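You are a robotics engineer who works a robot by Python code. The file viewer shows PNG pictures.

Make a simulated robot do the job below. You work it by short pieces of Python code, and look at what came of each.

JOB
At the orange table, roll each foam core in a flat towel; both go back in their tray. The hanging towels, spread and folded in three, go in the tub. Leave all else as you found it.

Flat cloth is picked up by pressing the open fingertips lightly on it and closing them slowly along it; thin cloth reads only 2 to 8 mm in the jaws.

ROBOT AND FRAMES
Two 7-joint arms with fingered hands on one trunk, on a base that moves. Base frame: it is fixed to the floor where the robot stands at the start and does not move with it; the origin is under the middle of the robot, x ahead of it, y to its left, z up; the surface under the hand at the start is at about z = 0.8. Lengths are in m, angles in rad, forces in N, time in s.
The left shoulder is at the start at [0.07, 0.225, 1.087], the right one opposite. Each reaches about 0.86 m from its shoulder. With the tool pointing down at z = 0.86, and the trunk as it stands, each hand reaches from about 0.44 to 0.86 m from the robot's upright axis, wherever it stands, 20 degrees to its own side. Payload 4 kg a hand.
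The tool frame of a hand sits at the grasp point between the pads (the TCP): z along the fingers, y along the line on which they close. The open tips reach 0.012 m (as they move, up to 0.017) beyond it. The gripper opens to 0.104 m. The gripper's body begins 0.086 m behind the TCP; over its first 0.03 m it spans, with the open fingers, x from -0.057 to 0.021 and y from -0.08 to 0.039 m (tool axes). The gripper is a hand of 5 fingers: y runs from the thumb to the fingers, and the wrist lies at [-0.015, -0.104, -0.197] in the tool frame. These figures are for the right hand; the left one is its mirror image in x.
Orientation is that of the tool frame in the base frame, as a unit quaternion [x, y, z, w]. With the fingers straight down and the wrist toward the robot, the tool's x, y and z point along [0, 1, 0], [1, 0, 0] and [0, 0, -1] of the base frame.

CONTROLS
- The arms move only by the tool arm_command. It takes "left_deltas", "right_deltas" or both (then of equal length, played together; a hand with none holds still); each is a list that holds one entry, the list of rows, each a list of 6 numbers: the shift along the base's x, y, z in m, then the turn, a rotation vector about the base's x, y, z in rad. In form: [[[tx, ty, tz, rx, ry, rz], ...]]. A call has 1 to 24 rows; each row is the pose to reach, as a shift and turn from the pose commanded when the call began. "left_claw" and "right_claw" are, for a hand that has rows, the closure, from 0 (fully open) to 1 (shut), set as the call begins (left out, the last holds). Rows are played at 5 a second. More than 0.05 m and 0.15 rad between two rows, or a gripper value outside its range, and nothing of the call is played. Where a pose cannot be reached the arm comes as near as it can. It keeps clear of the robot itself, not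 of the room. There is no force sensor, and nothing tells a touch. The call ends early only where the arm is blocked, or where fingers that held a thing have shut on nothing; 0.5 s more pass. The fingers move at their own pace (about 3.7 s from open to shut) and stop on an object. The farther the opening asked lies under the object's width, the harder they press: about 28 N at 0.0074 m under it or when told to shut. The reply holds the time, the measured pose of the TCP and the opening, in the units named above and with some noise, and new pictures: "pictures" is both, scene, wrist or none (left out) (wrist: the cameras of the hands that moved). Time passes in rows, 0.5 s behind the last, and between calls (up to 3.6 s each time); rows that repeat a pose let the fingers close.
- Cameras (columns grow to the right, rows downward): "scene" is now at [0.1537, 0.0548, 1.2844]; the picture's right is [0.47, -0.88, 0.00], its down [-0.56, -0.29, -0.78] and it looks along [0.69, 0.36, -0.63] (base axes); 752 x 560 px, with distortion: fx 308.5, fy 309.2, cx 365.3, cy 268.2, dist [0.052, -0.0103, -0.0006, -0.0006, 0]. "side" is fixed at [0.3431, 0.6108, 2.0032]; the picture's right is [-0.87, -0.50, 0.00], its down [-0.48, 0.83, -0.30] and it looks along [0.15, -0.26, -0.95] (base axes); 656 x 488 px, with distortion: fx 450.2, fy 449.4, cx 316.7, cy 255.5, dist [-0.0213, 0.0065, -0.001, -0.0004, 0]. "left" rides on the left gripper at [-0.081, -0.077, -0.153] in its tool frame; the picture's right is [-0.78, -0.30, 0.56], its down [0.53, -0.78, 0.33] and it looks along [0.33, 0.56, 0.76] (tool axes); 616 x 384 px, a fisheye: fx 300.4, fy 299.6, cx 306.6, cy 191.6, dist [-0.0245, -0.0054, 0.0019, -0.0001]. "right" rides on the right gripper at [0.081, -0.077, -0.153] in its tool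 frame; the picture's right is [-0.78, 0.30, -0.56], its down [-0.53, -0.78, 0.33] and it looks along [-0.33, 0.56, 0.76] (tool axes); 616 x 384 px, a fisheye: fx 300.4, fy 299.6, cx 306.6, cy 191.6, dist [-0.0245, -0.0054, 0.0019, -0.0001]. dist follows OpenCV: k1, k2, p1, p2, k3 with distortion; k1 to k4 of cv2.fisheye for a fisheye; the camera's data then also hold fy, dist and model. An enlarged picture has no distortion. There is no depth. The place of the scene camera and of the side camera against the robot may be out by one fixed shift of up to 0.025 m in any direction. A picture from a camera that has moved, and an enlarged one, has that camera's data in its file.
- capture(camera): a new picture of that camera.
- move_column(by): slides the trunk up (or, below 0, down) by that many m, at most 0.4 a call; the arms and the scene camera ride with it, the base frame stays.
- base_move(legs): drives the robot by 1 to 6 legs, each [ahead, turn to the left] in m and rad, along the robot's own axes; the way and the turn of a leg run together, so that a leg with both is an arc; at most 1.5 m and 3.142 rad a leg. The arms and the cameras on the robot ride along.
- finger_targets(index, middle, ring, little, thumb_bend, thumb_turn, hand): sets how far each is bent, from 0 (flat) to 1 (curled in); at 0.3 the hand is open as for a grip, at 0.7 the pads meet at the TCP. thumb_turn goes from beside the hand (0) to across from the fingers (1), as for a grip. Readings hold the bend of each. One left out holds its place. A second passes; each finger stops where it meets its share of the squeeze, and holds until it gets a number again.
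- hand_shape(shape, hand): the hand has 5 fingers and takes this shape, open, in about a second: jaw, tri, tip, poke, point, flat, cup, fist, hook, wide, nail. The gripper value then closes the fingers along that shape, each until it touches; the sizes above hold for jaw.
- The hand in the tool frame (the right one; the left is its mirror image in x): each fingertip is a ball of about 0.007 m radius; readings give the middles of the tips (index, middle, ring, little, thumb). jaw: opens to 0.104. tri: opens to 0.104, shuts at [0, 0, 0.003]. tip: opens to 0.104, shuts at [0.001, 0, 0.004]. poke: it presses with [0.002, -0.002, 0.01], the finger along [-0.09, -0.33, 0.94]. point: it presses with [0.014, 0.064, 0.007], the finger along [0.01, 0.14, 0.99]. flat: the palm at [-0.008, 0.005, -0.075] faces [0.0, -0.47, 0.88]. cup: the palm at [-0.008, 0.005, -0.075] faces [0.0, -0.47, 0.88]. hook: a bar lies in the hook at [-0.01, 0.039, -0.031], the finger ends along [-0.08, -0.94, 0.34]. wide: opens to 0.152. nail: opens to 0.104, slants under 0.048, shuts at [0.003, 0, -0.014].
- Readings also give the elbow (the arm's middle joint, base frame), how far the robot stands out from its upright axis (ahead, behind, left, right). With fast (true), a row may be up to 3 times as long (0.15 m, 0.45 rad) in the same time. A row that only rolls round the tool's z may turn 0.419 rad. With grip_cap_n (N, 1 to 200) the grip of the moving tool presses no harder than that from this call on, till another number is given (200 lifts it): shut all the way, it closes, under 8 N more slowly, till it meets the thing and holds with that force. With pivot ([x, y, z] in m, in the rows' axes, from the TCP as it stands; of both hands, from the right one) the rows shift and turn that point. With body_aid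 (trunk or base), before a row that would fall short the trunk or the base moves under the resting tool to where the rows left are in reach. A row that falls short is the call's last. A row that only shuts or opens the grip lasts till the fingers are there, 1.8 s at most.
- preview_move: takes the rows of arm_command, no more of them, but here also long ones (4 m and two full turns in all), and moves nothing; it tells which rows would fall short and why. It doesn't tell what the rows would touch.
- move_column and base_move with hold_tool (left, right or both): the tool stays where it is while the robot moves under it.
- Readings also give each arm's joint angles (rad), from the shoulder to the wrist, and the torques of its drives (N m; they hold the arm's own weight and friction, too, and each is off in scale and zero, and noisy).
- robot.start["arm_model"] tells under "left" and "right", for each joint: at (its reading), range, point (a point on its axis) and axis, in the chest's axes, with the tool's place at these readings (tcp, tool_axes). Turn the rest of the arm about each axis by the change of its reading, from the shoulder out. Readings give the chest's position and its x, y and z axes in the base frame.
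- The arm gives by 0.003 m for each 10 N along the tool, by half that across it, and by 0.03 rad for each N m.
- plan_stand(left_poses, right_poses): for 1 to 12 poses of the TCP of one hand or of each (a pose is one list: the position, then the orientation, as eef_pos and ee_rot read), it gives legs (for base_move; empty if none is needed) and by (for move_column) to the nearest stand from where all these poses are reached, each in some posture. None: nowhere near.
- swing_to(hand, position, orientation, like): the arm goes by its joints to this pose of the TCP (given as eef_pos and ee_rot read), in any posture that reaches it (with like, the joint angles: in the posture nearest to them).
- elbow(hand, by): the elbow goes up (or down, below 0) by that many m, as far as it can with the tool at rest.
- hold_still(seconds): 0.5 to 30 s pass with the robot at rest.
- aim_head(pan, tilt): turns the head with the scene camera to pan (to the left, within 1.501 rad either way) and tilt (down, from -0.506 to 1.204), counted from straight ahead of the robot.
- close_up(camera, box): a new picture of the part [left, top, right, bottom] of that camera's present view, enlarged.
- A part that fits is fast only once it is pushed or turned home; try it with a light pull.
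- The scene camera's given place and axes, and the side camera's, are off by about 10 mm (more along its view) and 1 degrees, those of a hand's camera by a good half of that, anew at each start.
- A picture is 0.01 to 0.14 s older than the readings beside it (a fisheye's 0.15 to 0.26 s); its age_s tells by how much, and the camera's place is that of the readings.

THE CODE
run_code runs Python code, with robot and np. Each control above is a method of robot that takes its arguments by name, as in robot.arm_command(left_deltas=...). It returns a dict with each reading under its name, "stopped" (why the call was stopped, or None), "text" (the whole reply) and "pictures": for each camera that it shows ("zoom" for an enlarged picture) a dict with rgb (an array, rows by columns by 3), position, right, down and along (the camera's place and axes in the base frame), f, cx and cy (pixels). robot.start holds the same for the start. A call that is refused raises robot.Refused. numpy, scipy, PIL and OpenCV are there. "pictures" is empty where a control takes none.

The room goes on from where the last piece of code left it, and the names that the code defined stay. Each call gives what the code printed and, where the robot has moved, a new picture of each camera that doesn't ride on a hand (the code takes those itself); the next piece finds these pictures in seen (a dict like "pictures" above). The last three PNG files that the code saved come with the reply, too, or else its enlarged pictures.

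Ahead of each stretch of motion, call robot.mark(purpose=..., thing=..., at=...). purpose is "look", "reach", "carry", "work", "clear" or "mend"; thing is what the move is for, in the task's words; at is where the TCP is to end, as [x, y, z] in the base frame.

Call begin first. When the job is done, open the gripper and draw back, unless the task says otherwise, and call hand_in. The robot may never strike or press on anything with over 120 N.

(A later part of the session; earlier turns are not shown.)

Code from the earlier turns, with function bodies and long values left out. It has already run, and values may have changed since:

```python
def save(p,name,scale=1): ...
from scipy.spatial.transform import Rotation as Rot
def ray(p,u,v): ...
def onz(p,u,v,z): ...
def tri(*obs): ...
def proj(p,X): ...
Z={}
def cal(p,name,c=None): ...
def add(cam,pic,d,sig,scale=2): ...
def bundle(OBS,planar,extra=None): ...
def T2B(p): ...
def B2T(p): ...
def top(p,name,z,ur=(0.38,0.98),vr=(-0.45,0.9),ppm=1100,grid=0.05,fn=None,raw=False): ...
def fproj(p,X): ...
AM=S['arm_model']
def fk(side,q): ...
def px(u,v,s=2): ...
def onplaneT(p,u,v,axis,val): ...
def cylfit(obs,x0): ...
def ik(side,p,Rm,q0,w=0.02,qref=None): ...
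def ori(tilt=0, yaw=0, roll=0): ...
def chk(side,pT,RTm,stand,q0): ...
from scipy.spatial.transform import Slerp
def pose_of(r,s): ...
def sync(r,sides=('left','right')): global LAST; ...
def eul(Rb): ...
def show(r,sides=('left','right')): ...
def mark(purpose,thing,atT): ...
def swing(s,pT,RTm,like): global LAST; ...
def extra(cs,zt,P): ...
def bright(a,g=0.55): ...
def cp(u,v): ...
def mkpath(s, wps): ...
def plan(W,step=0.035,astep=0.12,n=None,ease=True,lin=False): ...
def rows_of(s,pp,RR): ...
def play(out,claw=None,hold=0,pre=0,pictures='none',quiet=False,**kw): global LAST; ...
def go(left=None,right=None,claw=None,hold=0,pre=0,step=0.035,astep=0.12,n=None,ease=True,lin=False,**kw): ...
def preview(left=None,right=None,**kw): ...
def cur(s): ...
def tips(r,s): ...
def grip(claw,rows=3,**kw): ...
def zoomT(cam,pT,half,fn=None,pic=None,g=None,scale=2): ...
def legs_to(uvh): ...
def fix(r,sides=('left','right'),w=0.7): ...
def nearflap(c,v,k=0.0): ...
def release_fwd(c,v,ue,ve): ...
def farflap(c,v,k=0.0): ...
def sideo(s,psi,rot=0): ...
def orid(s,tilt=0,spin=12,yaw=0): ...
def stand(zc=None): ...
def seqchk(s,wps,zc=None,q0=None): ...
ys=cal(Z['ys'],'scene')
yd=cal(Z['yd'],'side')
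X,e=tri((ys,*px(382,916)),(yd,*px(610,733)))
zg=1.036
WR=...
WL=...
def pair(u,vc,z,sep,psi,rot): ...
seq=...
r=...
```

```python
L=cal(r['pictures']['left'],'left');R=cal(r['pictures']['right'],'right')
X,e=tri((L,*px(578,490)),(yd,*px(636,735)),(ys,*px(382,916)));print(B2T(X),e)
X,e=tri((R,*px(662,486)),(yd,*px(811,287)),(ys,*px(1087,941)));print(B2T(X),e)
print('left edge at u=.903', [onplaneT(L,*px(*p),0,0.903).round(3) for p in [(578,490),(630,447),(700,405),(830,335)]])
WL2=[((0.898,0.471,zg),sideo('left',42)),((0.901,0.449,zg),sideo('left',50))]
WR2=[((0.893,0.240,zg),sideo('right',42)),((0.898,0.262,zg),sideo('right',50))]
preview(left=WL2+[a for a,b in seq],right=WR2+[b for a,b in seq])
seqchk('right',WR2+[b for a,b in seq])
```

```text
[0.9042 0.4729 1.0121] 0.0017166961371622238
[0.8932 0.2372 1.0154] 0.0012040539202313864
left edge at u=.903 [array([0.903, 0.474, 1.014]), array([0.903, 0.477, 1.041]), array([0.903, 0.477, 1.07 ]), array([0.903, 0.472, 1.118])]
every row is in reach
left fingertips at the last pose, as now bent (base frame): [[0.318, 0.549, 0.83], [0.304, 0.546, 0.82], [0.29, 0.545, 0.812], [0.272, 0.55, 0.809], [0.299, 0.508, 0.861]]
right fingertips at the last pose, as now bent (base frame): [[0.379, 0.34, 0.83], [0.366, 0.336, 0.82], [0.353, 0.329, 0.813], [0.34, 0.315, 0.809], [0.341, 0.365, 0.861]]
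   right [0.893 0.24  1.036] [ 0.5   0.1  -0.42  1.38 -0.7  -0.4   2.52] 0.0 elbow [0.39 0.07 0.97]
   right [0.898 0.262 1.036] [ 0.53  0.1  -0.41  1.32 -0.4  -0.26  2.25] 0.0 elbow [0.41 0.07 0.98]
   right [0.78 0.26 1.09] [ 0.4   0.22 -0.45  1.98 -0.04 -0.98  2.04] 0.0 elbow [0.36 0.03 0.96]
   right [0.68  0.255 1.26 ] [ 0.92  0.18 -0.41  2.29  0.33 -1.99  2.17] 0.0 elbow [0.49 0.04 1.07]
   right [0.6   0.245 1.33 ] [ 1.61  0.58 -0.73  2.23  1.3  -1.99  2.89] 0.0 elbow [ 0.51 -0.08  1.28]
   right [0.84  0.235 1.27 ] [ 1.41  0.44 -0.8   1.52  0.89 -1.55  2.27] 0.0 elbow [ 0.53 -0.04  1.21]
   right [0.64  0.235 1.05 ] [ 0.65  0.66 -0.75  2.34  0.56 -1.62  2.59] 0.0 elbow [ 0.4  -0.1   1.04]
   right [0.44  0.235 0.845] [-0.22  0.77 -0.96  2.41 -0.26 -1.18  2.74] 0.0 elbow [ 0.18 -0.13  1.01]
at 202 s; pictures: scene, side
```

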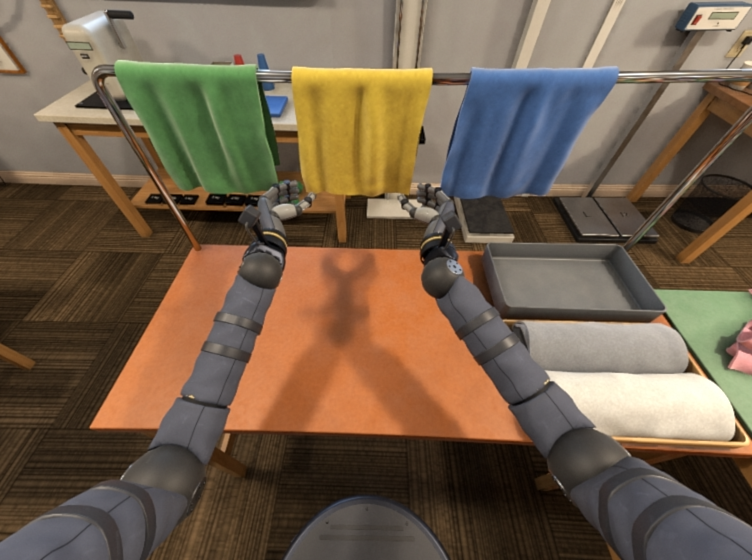

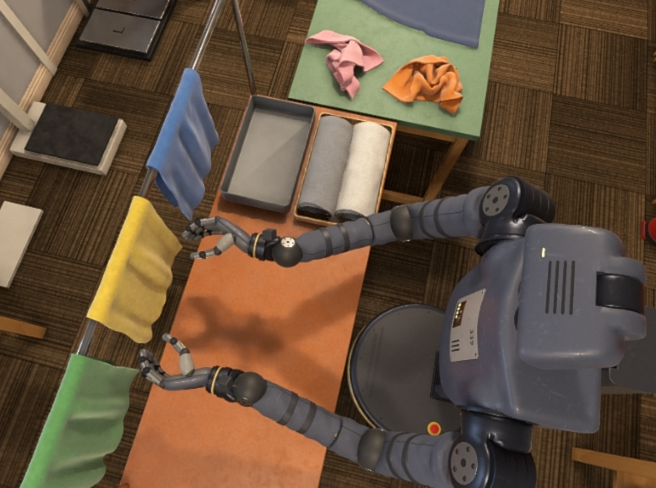

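```python
zg=1.038
WL2=[((0.898,0.474,zg),sideo('left',42)),((0.902,0.451,zg),sideo('left',50))]
WR2=[((0.892,0.240,zg),sideo('right',42)),((0.897,0.261,zg),sideo('right',50))]
r=go(left=WL2,right=WR2,step=0.018,pictures='wrist')
print(tips(r,'left').round(3));print(tips(r,'right').round(3))
save(r['pictures']['left'],'l.png',2); save(r['pictures']['right'],'r.png',2)
z=zoomT('side',(0.89,0.355,1.04),90,'z.png')
```

```text
note: ["left joints allow a turn about the tool's z of: [1.222, -2.443]", "right joints allow a turn about the tool's z of: [2.793, -0.175]"]
rows 5
t 203.2 stopped None chest [0.0551, 0.3404, 1.2502]
  left T [0.9019 0.4513 1.0386] tilt/yaw/roll [118.  -78.1 -89.9] err [-0.0001  0.0003  0.0006] open 0.0409 
    q [0.578, 0.297, -0.473, 1.307, -0.134, -0.188, 2.187] tq [15.88, 1.9, 3.13, 7.06, -0.1, 0.91, -0.03] elbowT [0.4  0.63 0.99]
  right T [0.8974 0.2614 1.0382] tilt/yaw/roll [-141.5  178.5   89.7] err [0.0004 0.0004 0.0002] open 0.0384 
    q [0.599, 0.222, -0.6, 1.328, -0.611, -0.339, 2.655] tq [14.75, 0.17, 2.14, 6.74, -0.4, 0.29, -0.1] elbowT [0.42 0.03 0.99]
[[0.926 0.465 1.045]
 [0.925 0.467 1.028]
 [0.923 0.469 1.012]
 [0.917 0.479 0.996]
 [0.883 0.432 1.039]]
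[[0.92  0.248 1.045]
 [0.92  0.248 1.028]
 [0.918 0.244 1.011]
 [0.911 0.234 0.996]
 [0.877 0.282 1.038]]
at 204 s; pictures: scene, side, l.png, r.png, z.png
```

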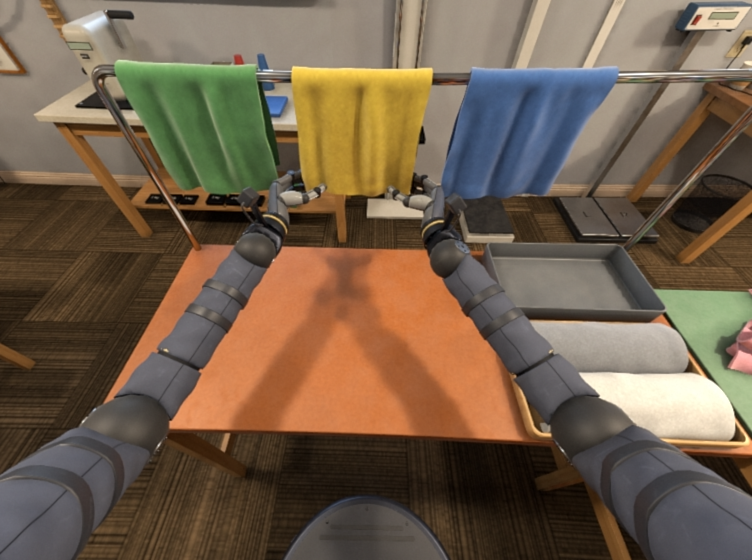

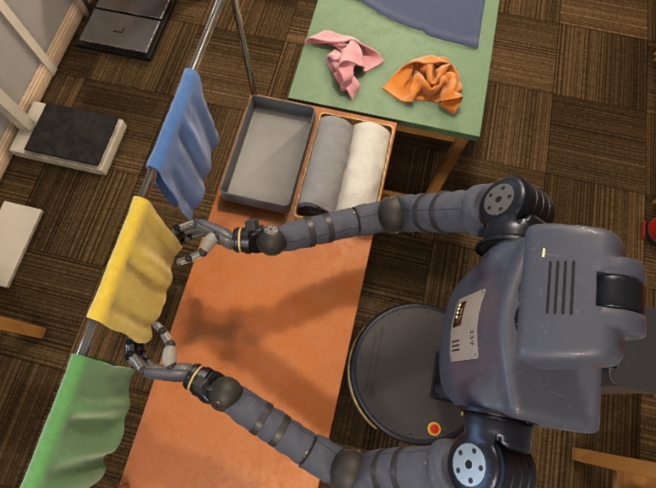

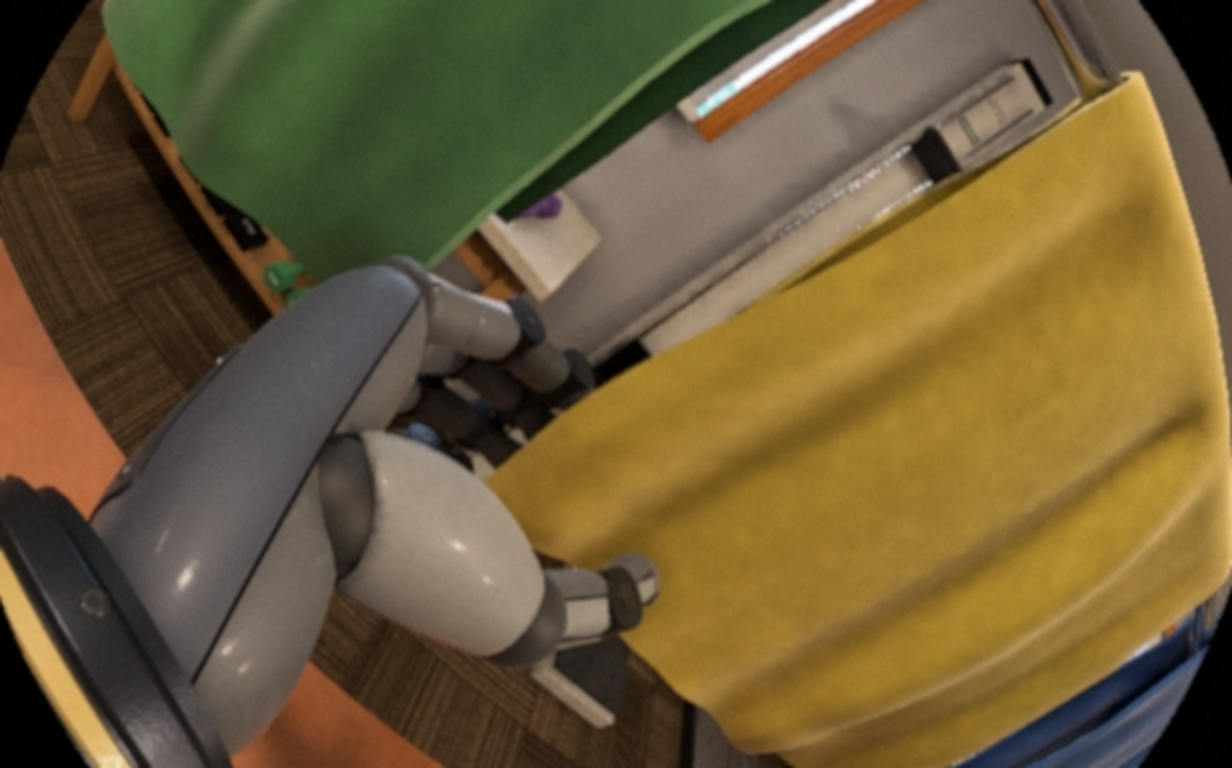

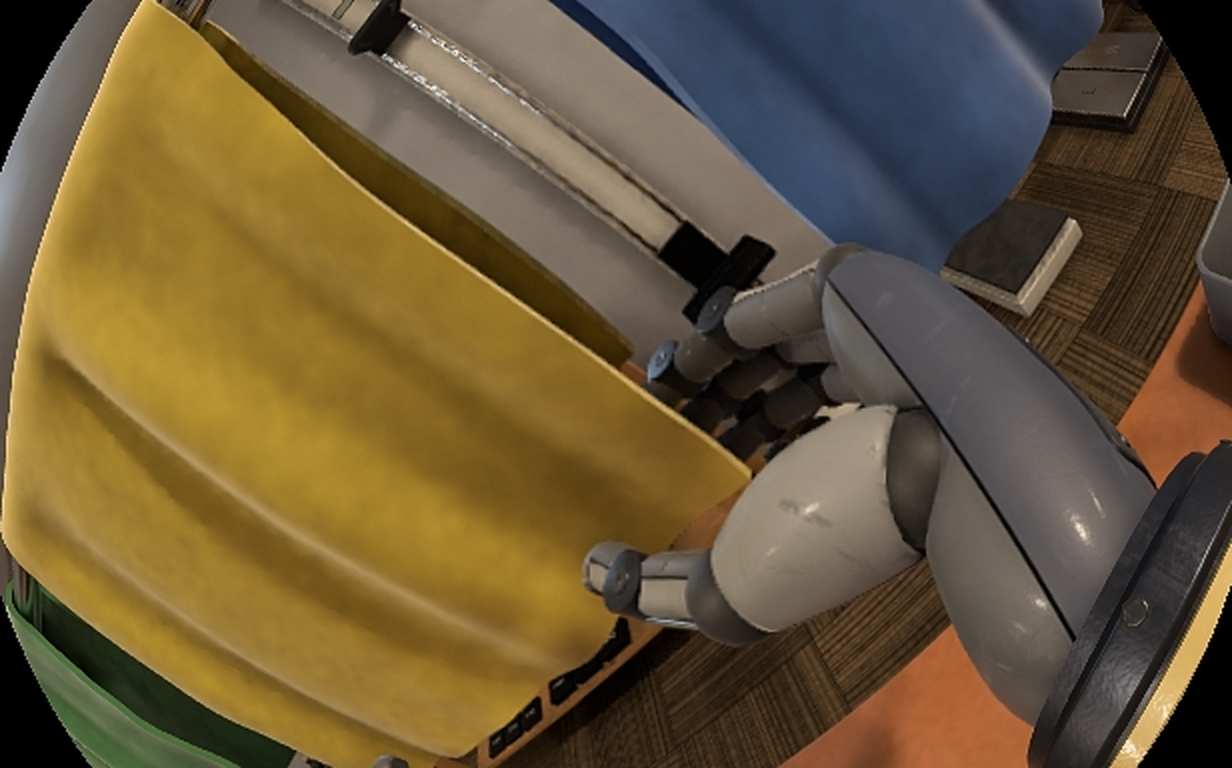

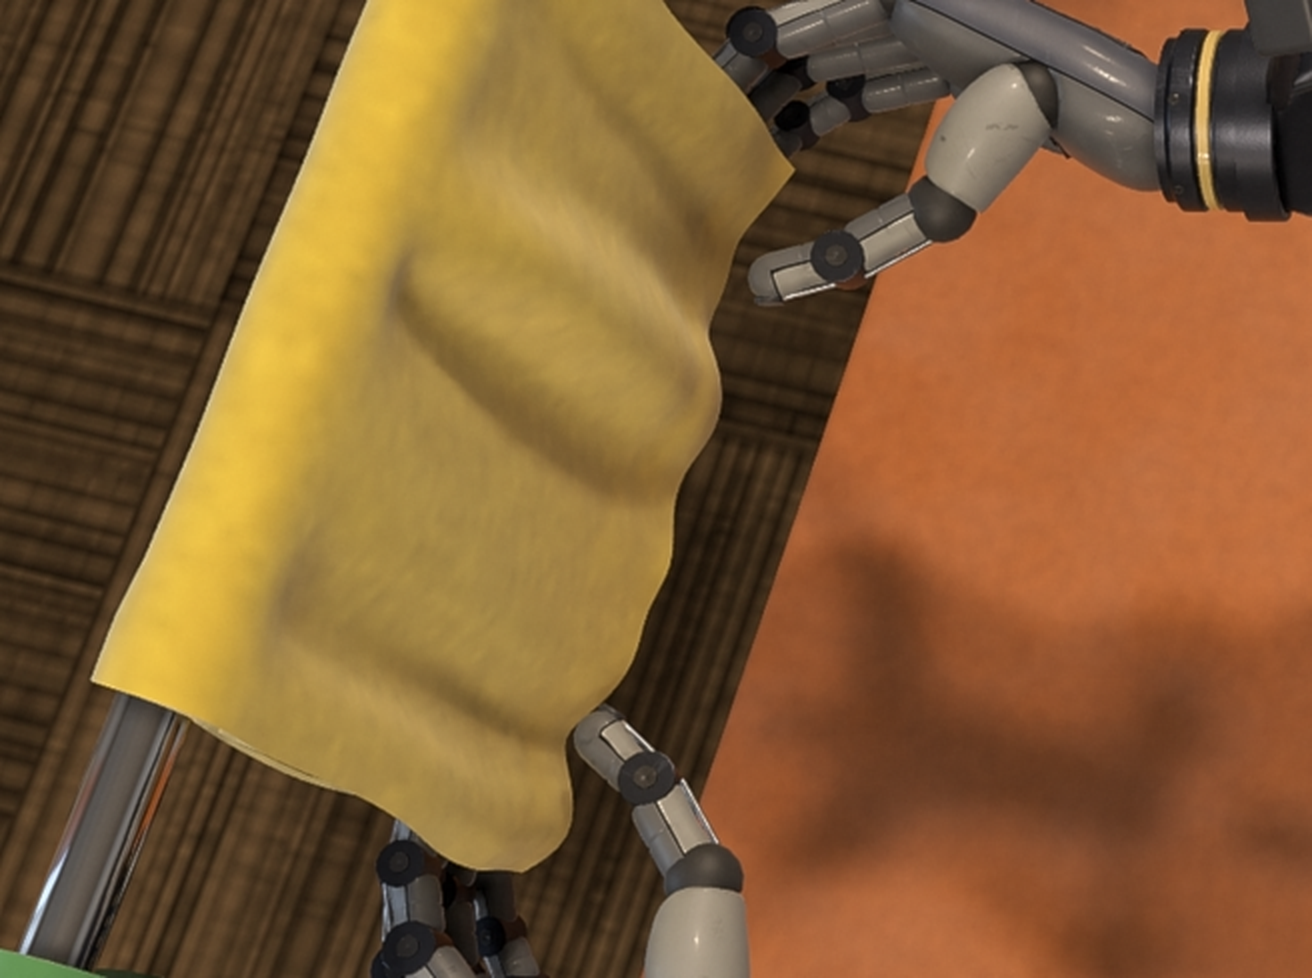

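```python
r=grip({'left':1,'right':1},rows=1,grip_cap_n=20)
print(r['left_opening'],r['right_opening'],r['time_s'])
save(robot.capture(camera='left')['pictures']['left'],'l.png',2); save(robot.capture(camera='right')['pictures']['right'],'r.png',2)
z=zoomT('side',(0.89,0.355,1.04),90,'z.png')
```

```text
note: ["left joints allow a turn about the tool's z of: [1.222, -2.443]", "right joints allow a turn about the tool's z of: [2.793, -0.175]"]
rows 1
t 206.7 stopped None chest [0.0553, 0.3402, 1.2502]
  left T [0.9022 0.4509 1.0383] tilt/yaw/roll [118.  -78.1 -89.9] err [ 0.0002 -0.0001  0.0003] open 0.0 
    q [0.578, 0.297, -0.473, 1.306, -0.134, -0.187, 2.187] tq [15.6, 1.04, 3.53, 6.63, -0.22, 0.91, -0.09] elbowT [0.4  0.63 0.99]
  right T [0.8973 0.2613 1.0381] tilt/yaw/roll [-141.5  178.5   89.7] err [0.0003 0.0003 0.0001] open 0.0 
    q [0.599, 0.222, -0.6, 1.328, -0.611, -0.34, 2.656] tq [14.81, 0.32, 2.74, 6.46, -0.41, 0.43, -0.08] elbowT [0.42 0.03 0.99]
0.0 0.0 206.7
at 208 s; pictures: scene, side, l.png, r.png, z.png
```

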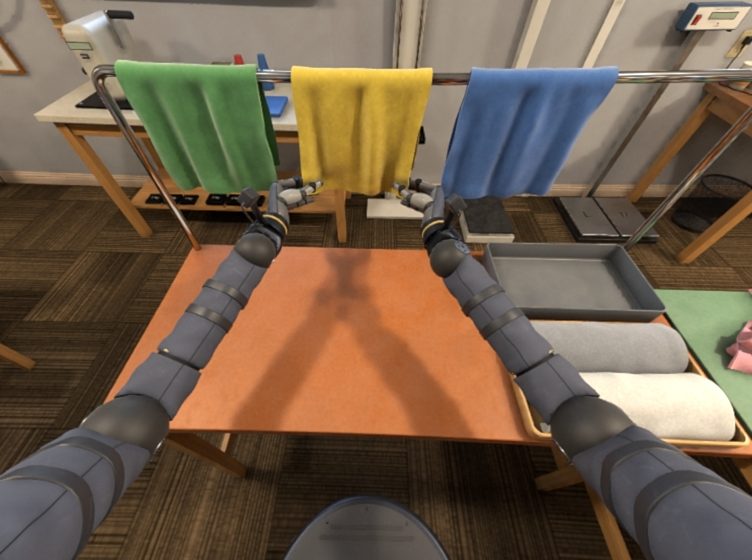

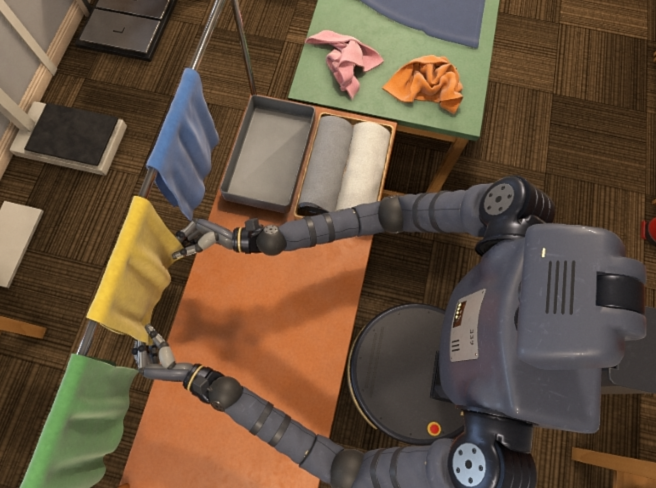

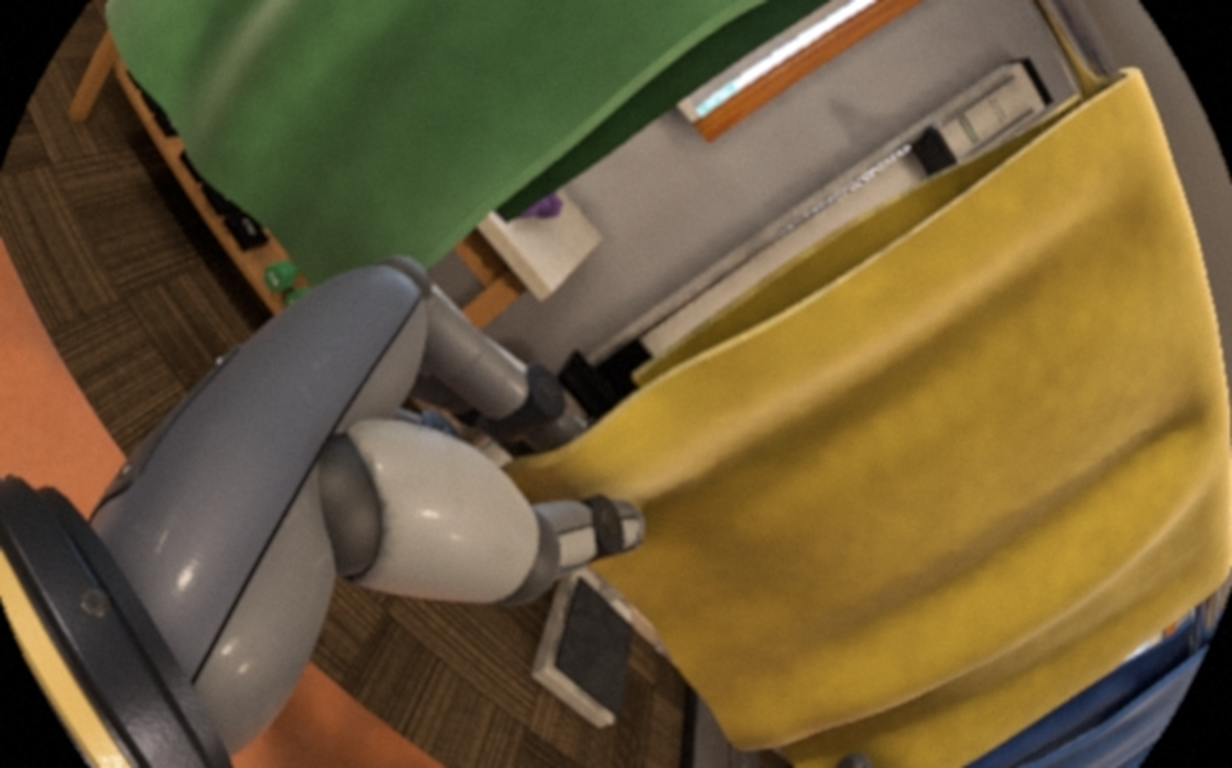

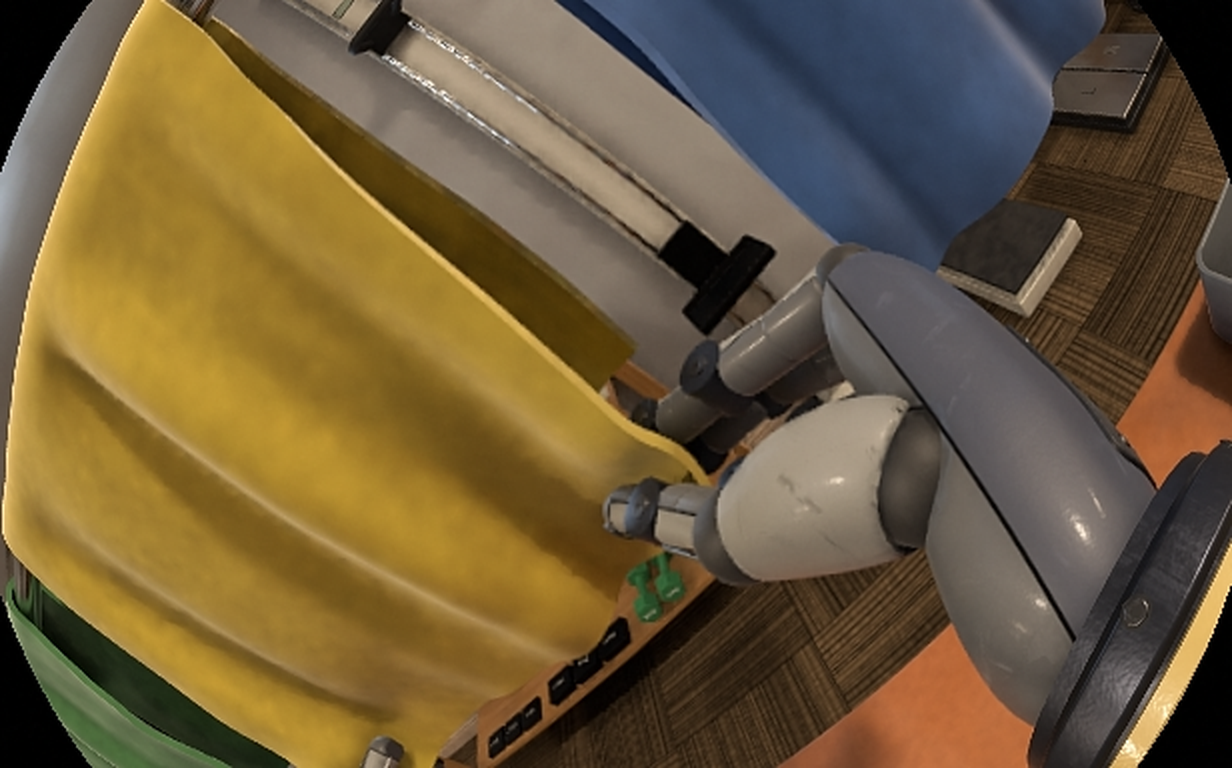

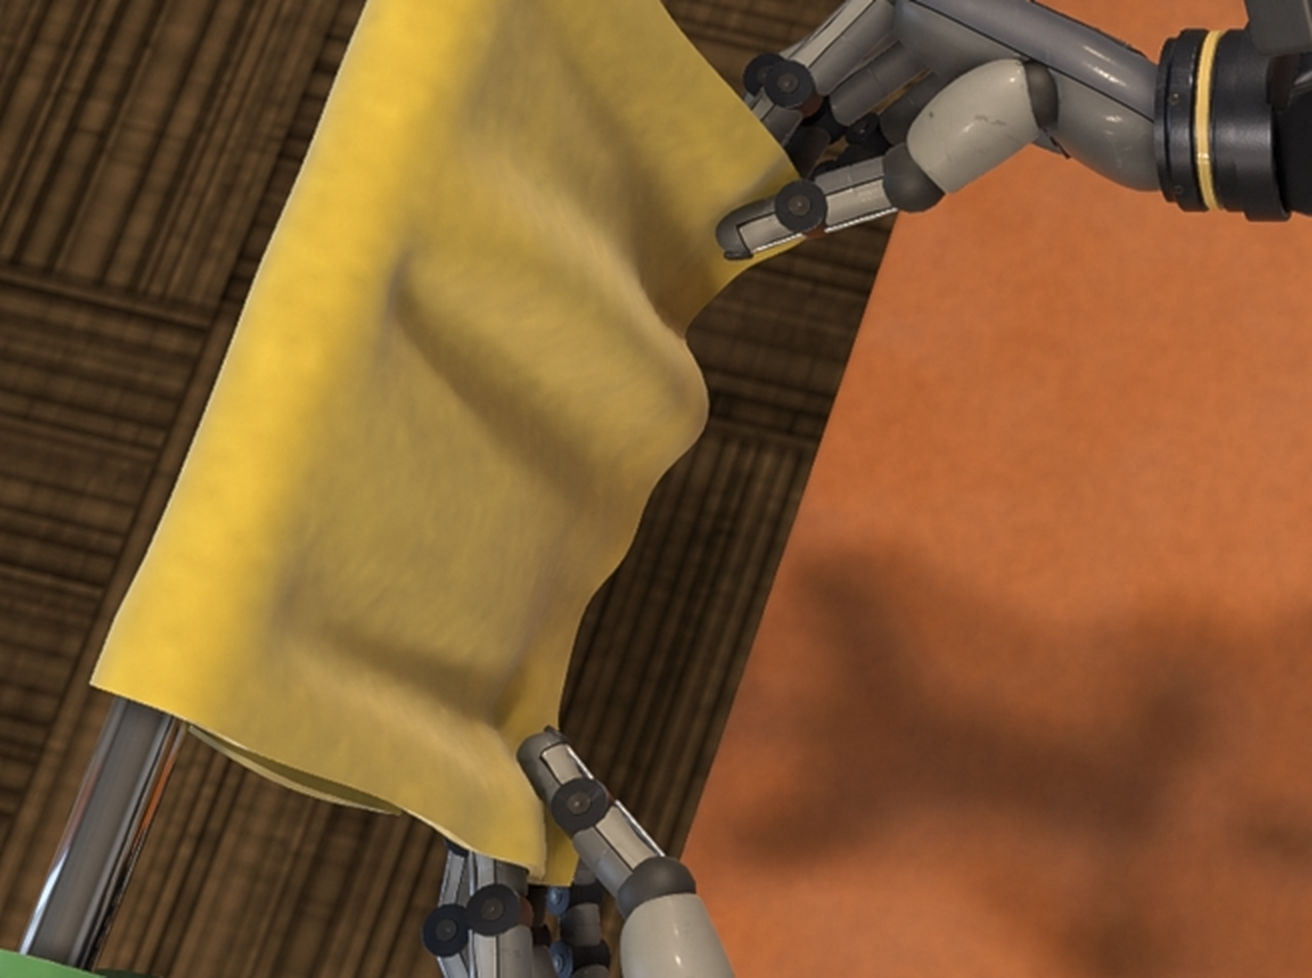

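```python
def gp(seq,**kw): return go(left=[a for a,b in seq],right=[b for a,b in seq],**kw)
def pv(seq,**kw):
    r=preview(left=[a for a,b in seq],right=[b for a,b in seq],**kw); return 'every row is in reach' in r['text']
s1=[pair(0.79,0.356,1.085,0.194,50,12),pair(0.68,0.354,1.22,0.195,50,24),pair(0.61,0.35,1.36,0.195,50,28)]
if pv(s1):
    mark('carry','yellow towel, off the rail',s1[-1][1][0])
    r=gp(s1,step=0.03,pictures='wrist')
    save(r['pictures']['left'],'l.png',2); save(r['pictures']['right'],'r.png',2)
```

```text
every row is in reach
left fingertips at the last pose, as now bent (base frame): [[0.471, 0.601, 1.363], [0.463, 0.599, 1.347], [0.45, 0.595, 1.336], [0.434, 0.602, 1.326], [0.46, 0.589, 1.363]]
right fingertips at the last pose, as now bent (base frame): [[0.525, 0.416, 1.363], [0.517, 0.413, 1.347], [0.504, 0.409, 1.336], [0.495, 0.396, 1.326], [0.511, 0.42, 1.362]]
note: ["left joints allow a turn about the tool's z of: [0.698, -0.524]", "right joints allow a turn about the tool's z of: [0.175, -0.698]"]
rows 18
t 211.6 stopped None chest [0.0553, 0.3401, 1.2499]
  left T [0.6099 0.4477 1.3602] tilt/yaw/roll [-49.9  89.9 -62.2] err [-0.0001  0.0002  0.0002] open 0.0 
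    q [1.449, 0.752, -0.543, 2.354, 1.105, -1.845, 2.621] tq [11.57, 0.3, 4.34, -2.53, -0.86, 0.74, -0.07] elbowT [0.46 0.76 1.24]
  right T [0.6099 0.2528 1.3601] tilt/yaw/roll [-50.  -90.1  61.9] err [-0.0001  0.0003  0.0001] open 0.0 
    q [1.536, 0.506, -0.677, 2.332, 0.963, -2.011, 2.765] tq [12.38, -0.01, 3.72, -2.11, -0.77, 0.34, -0.06] elbowT [ 0.52 -0.06  1.25]
at 212 s; pictures: scene, side, l.png, r.png
```

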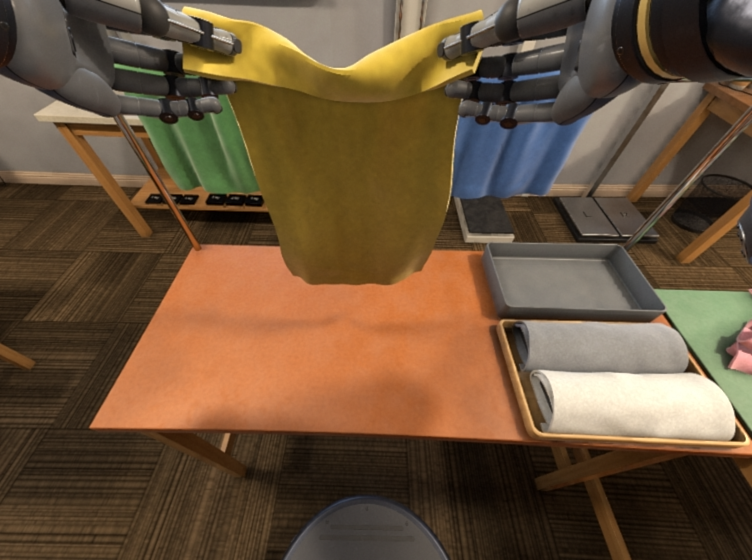

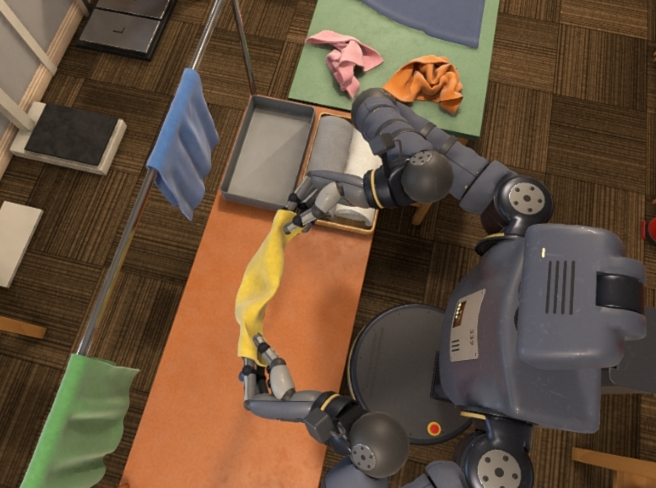

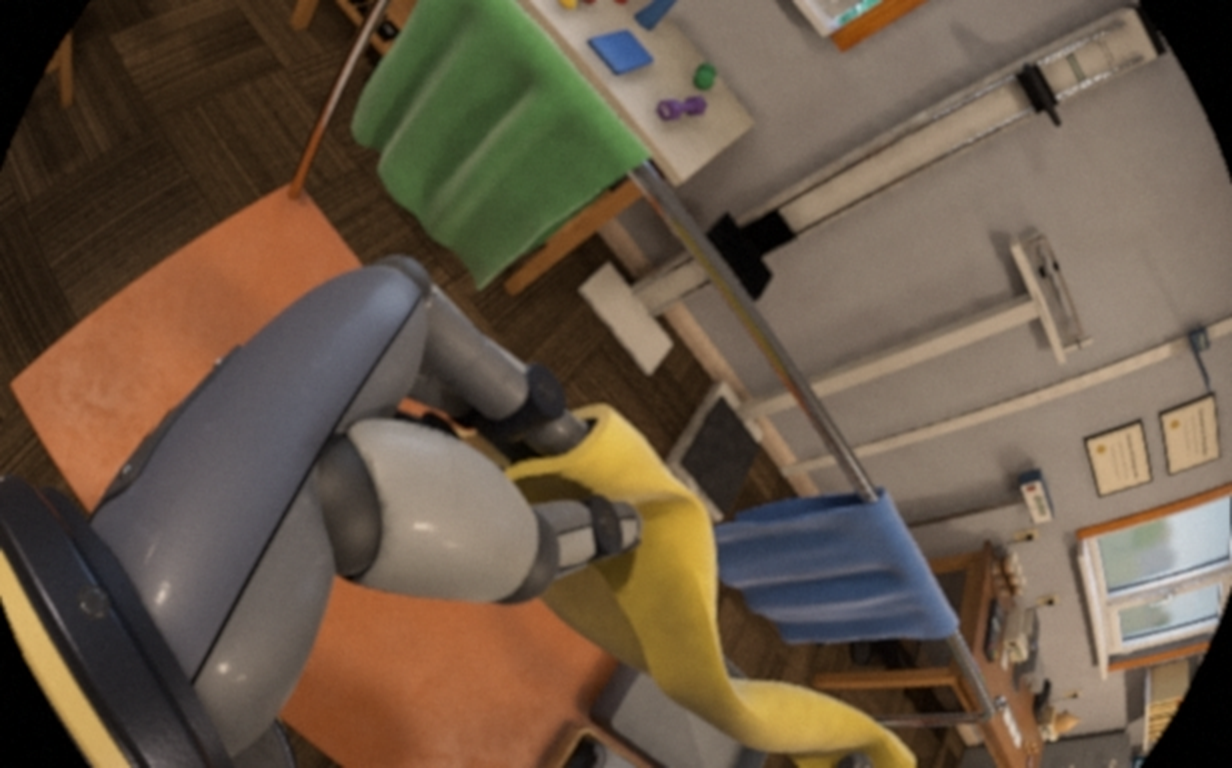

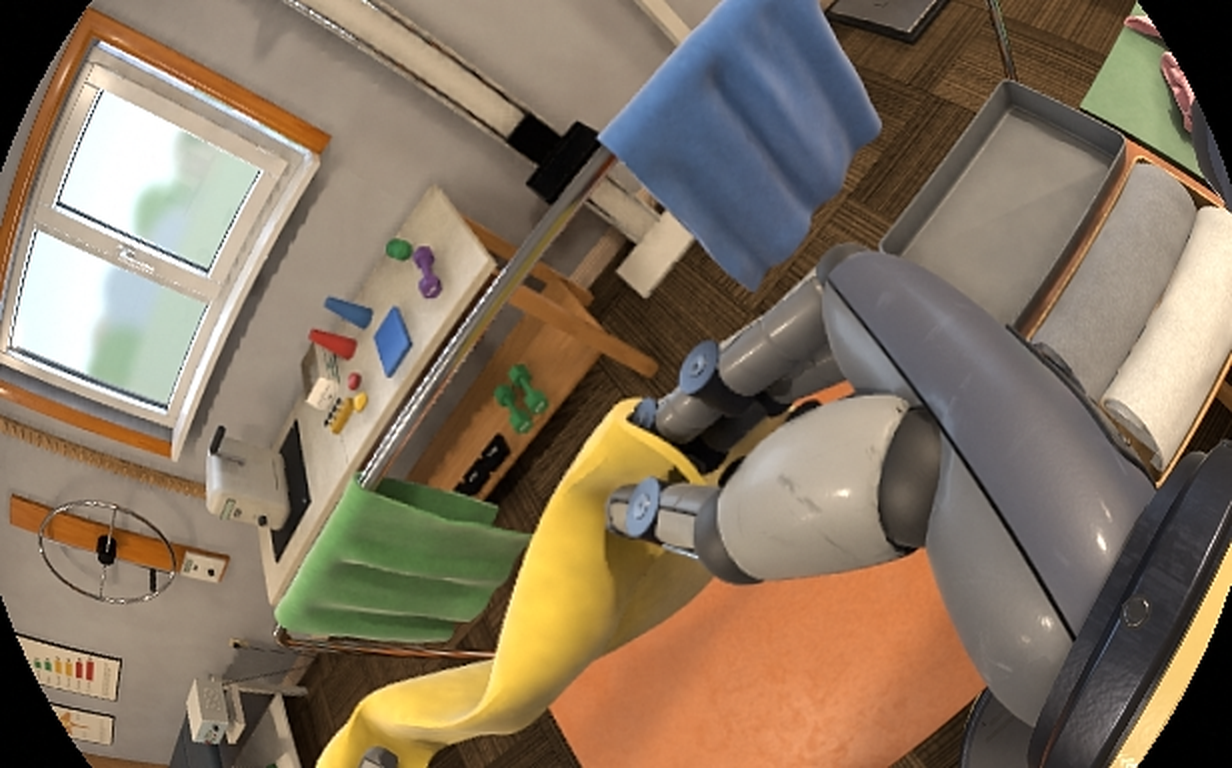

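```python
ps=robot.capture(camera='scene')['pictures']['scene']; pd=robot.capture(camera='side')['pictures']['side']
save(ps,'s.png',2)
z=zoomT('side',(0.63,0.35,1.2),110,'z.png')
```

```text
at 219 s; pictures: s.png, z.png
```

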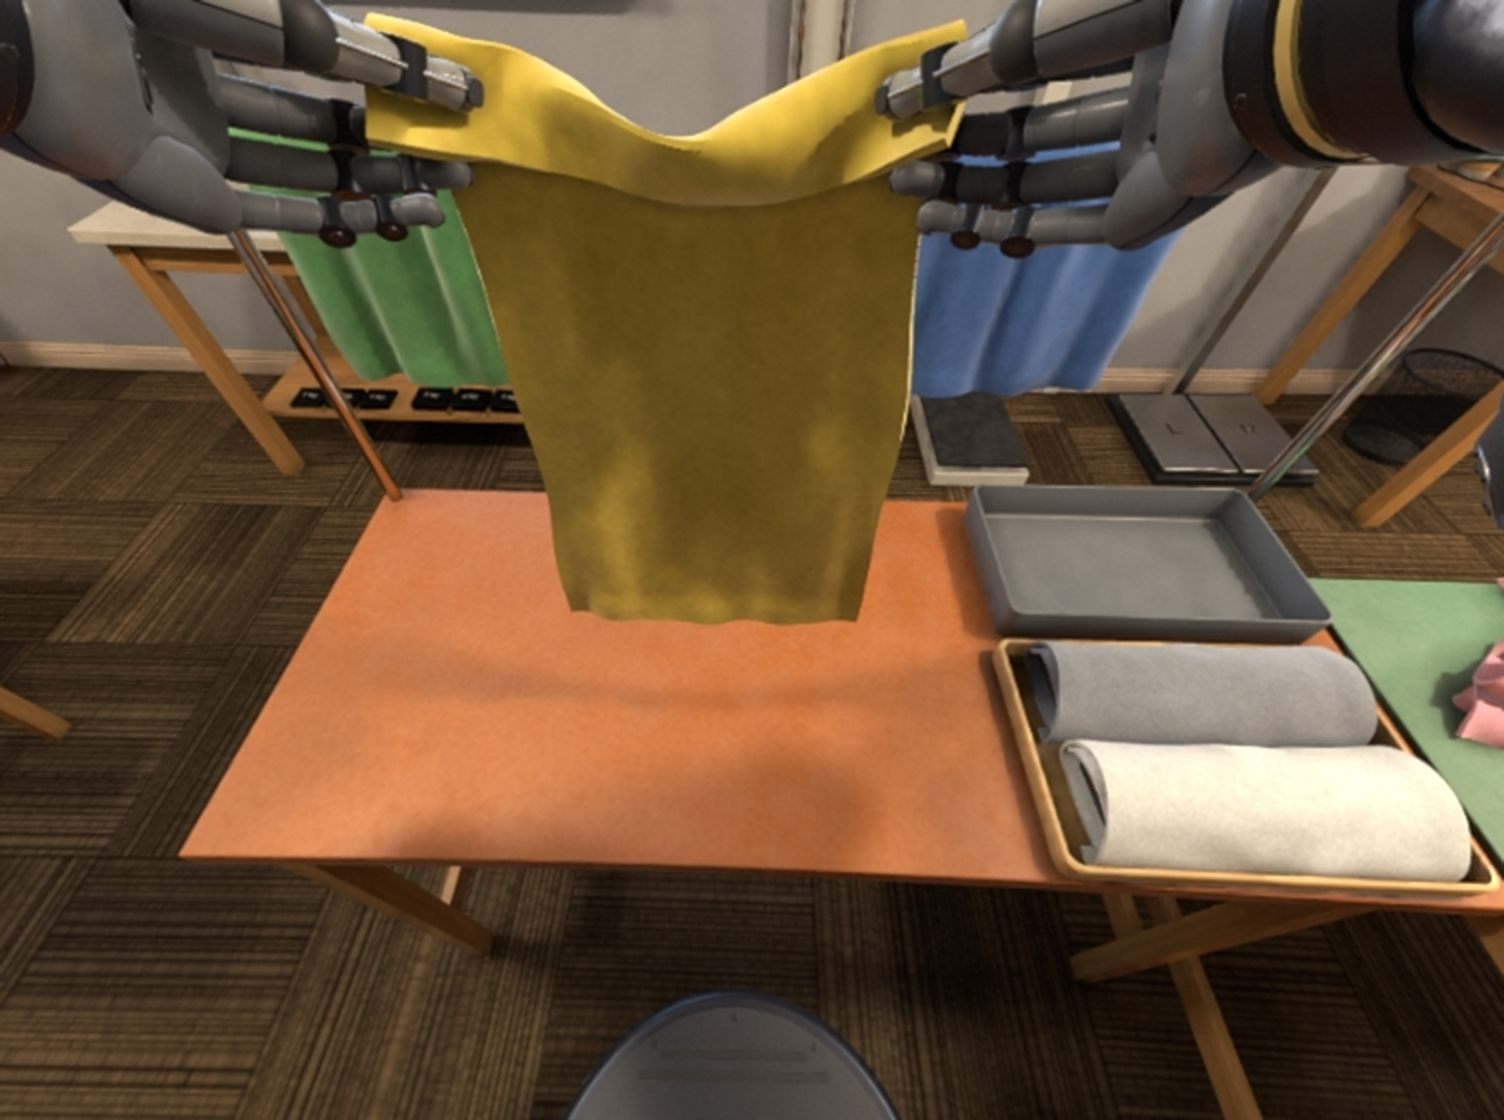

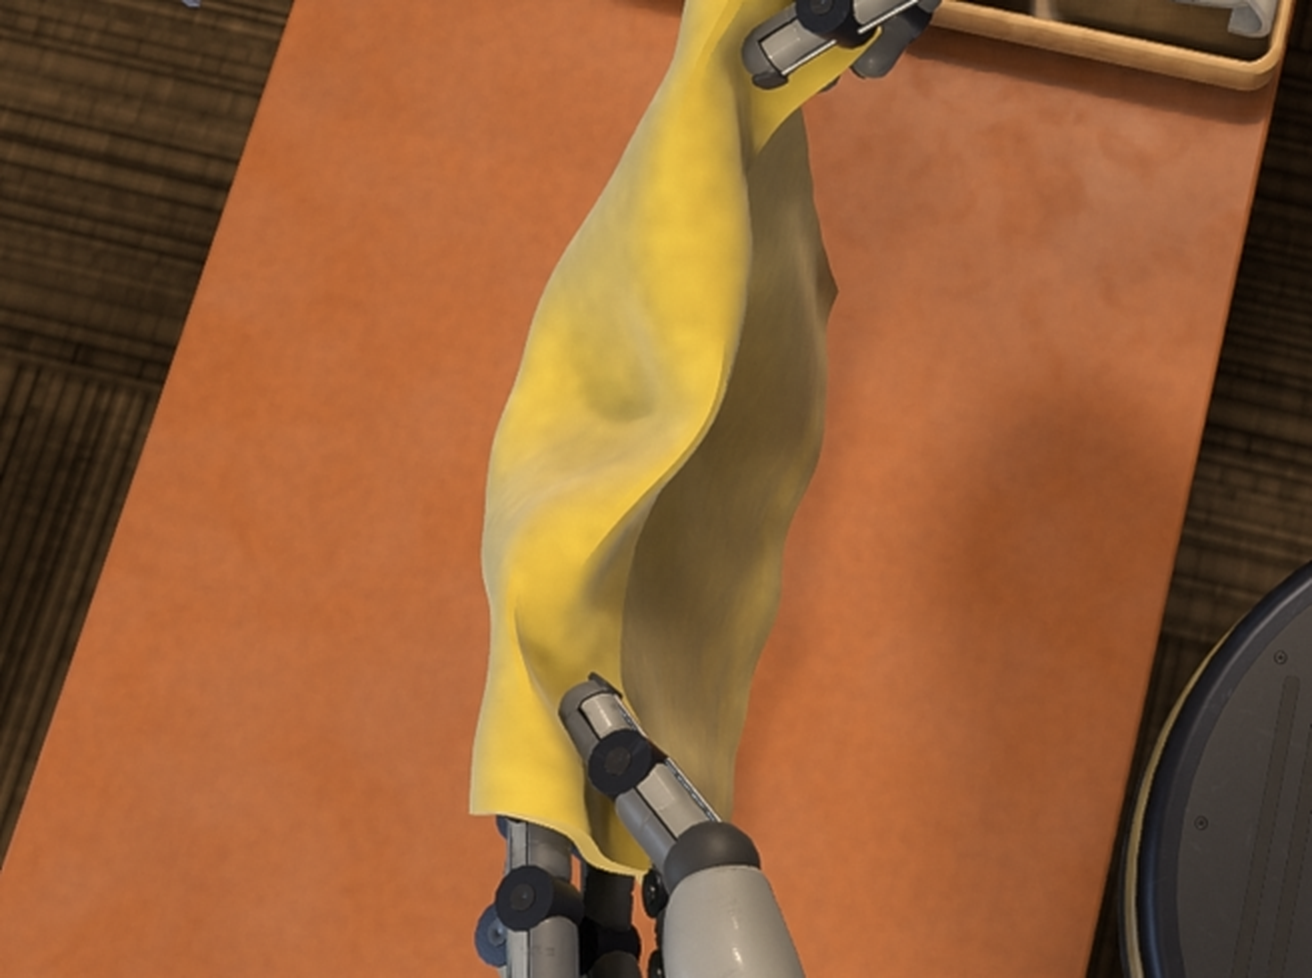

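```python
S_=cal(ps,'scene');D_=cal(z,'side')
X,e=tri((S_,*px(857,621)),(D_,*px(838,293)));print('tip right',B2T(X),e)
zt=B2T(X)[2]
for p in [(571,611),(640,622),(720,620),(790,625),(857,621)]: print(B2T(onz(S_,*px(*p),zt)).round(3))
```

```text
tip right [0.6167 0.2141 0.9676] 0.0002990485662556143
[0.62  0.473 0.968]
[0.61  0.409 0.968]
[0.614 0.337 0.968]
[0.61  0.275 0.968]
[0.617 0.214 0.968]
at 219 s; pictures: none, as the robot has not moved
```

```python
vc=0.347;sp=0.197
s2=[pair(0.78,vc,1.265,sp,50,35),pair(0.878,vc,1.205,sp,50,35),pair(0.853,vc,1.168,sp,50,38),pair(0.65,vc,0.99,sp,50,48),pair(0.52,vc,0.885,sp,50,53),pair(0.452,vc,0.847,sp,50,55)]
if pv(s2):
    out=plan({'left':[a for a,b in s2],'right':[b for a,b in s2]},step=0.03)
    print(B2T(out['right'][0]).round(3))
    seqchk('right',[b for a,b in s2])
```

```text
every row is in reach
left fingertips at the last pose, as now bent (base frame): [[0.32, 0.555, 0.846], [0.306, 0.552, 0.835], [0.29, 0.547, 0.831], [0.27, 0.552, 0.828], [0.31, 0.544, 0.851]]
right fingertips at the last pose, as now bent (base frame): [[0.375, 0.368, 0.845], [0.36, 0.364, 0.835], [0.344, 0.359, 0.832], [0.332, 0.344, 0.828], [0.361, 0.372, 0.85]]
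[[0.624 0.252 1.352]
 [0.65  0.251 1.339]
 [0.676 0.25  1.324]
 [0.701 0.25  1.31 ]
 [0.727 0.249 1.296]
 [0.752 0.249 1.281]
 [0.778 0.249 1.266]
 [0.807 0.248 1.252]
 [0.84  0.249 1.238]
 [0.867 0.248 1.223]
 [0.878 0.248 1.205]
 [0.864 0.248 1.181]
 [0.844 0.248 1.158]
 [0.825 0.248 1.137]
 [0.804 0.248 1.116]
 [0.782 0.248 1.097]
 [0.76  0.248 1.078]
 [0.737 0.248 1.059]
 [0.713 0.248 1.041]
 [0.69  0.249 1.022]
 [0.667 0.248 1.004]
 [0.644 0.248 0.985]
 [0.622 0.248 0.966]
 [0.6   0.248 0.947]
 [0.577 0.248 0.928]
 [0.554 0.248 0.909]
 [0.531 0.248 0.892]
 [0.506 0.248 0.876]
 [0.481 0.248 0.862]
 [0.461 0.248 0.852]
 [0.452 0.248 0.847]]
   right [0.78  0.248 1.265] [ 1.22  0.47 -0.7   1.89  0.68 -1.61  2.38] 0.0 elbow [ 0.51 -0.05  1.16]
   right [0.878 0.248 1.205] [ 1.13  0.34 -0.65  1.54  0.55 -1.35  2.15] 0.0 elbow [ 0.51 -0.01  1.13]
   right [0.853 0.248 1.168] [ 1.    0.31 -0.57  1.64  0.49 -1.43  2.13] 0.0 elbow [0.5  0.   1.09]
   right [0.65  0.248 0.99 ] [ 0.32  0.43 -0.58  2.25  0.27 -1.53  2.3 ] 0.0 elbow [ 0.34 -0.04  0.97]
   right [0.52  0.248 0.885] [-0.19  0.49 -0.63  2.38 -0.03 -1.31  2.34] 0.0 elbow [ 0.18 -0.06  0.95]
   right [0.452 0.248 0.847] [-0.47  0.47 -0.63  2.39 -0.2  -1.15  2.33] 0.0 elbow [ 0.1  -0.05  0.98]
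at 220 s; pictures: scene, side
```

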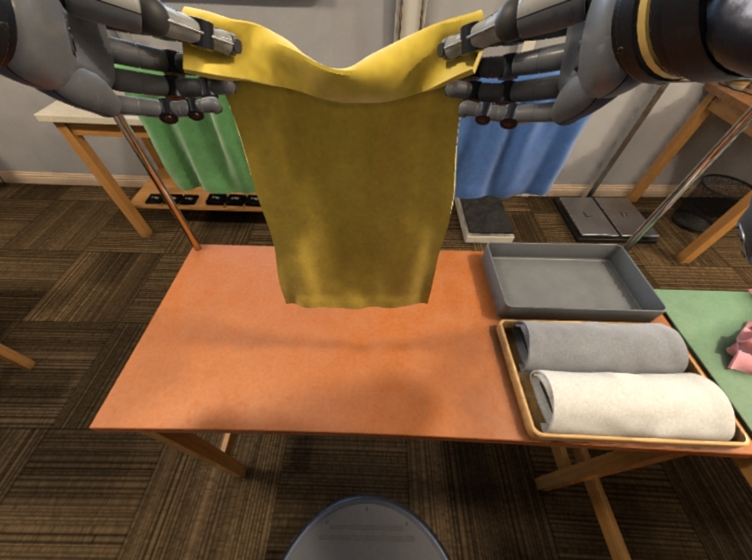

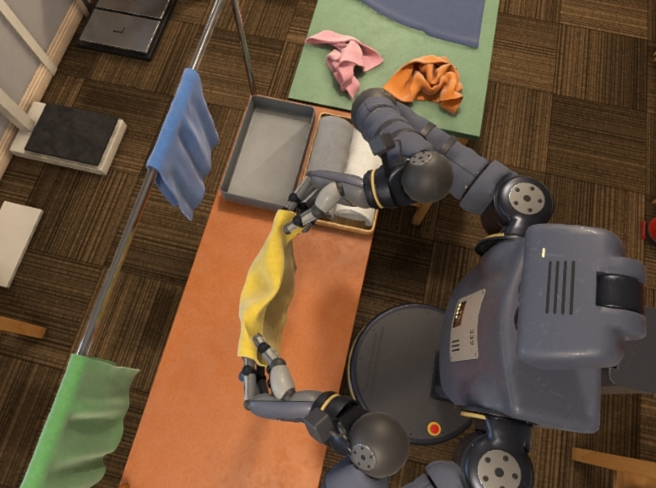

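```python
s2a=[pair(0.77,vc,1.255,sp,50,33),pair(0.880,vc,1.208,sp,50,35)]
mark('carry','yellow towel, to spread on the table',s2[-1][1][0])
r=gp(s2a,step=0.032)
ps=robot.capture(camera='scene')['pictures']['scene']
save(ps,'s.png',2)
z=zoomT('side',(0.88,0.35,1.05),120,'z.png')
```

```text
note: ["left joints allow a turn about the tool's z of: [2.967, -1.745]", "right joints allow a turn about the tool's z of: [1.745, -3.316]"]
rows 12
t 222.5 stopped None chest [0.0553, 0.3401, 1.2505]
  left T [0.8803 0.4447 1.2081] tilt/yaw/roll [-49.9  89.8 -55.2] err [ 0.0003 -0.0008  0.0001] open 0.0 
    q [1.218, 0.532, -0.805, 1.515, 0.773, -1.204, 2.152] tq [18.08, 1.51, 6.23, 3.16, -0.47, 0.84, 0.02] elbowT [0.49 0.7  1.16]
  right T [0.8805 0.2484 1.2079] tilt/yaw/roll [-50.  -90.2  55.4] err [ 0.0005 -0.0001 -0.0001] open 0.0 
    q [1.265, 0.463, -0.901, 1.529, 0.688, -1.236, 2.307] tq [17.19, 1.25, 5.68, 2.95, -0.64, 0.64, 0.0] elbowT [ 0.52 -0.04  1.17]
at 225 s; pictures: scene, side, s.png, z.png
```

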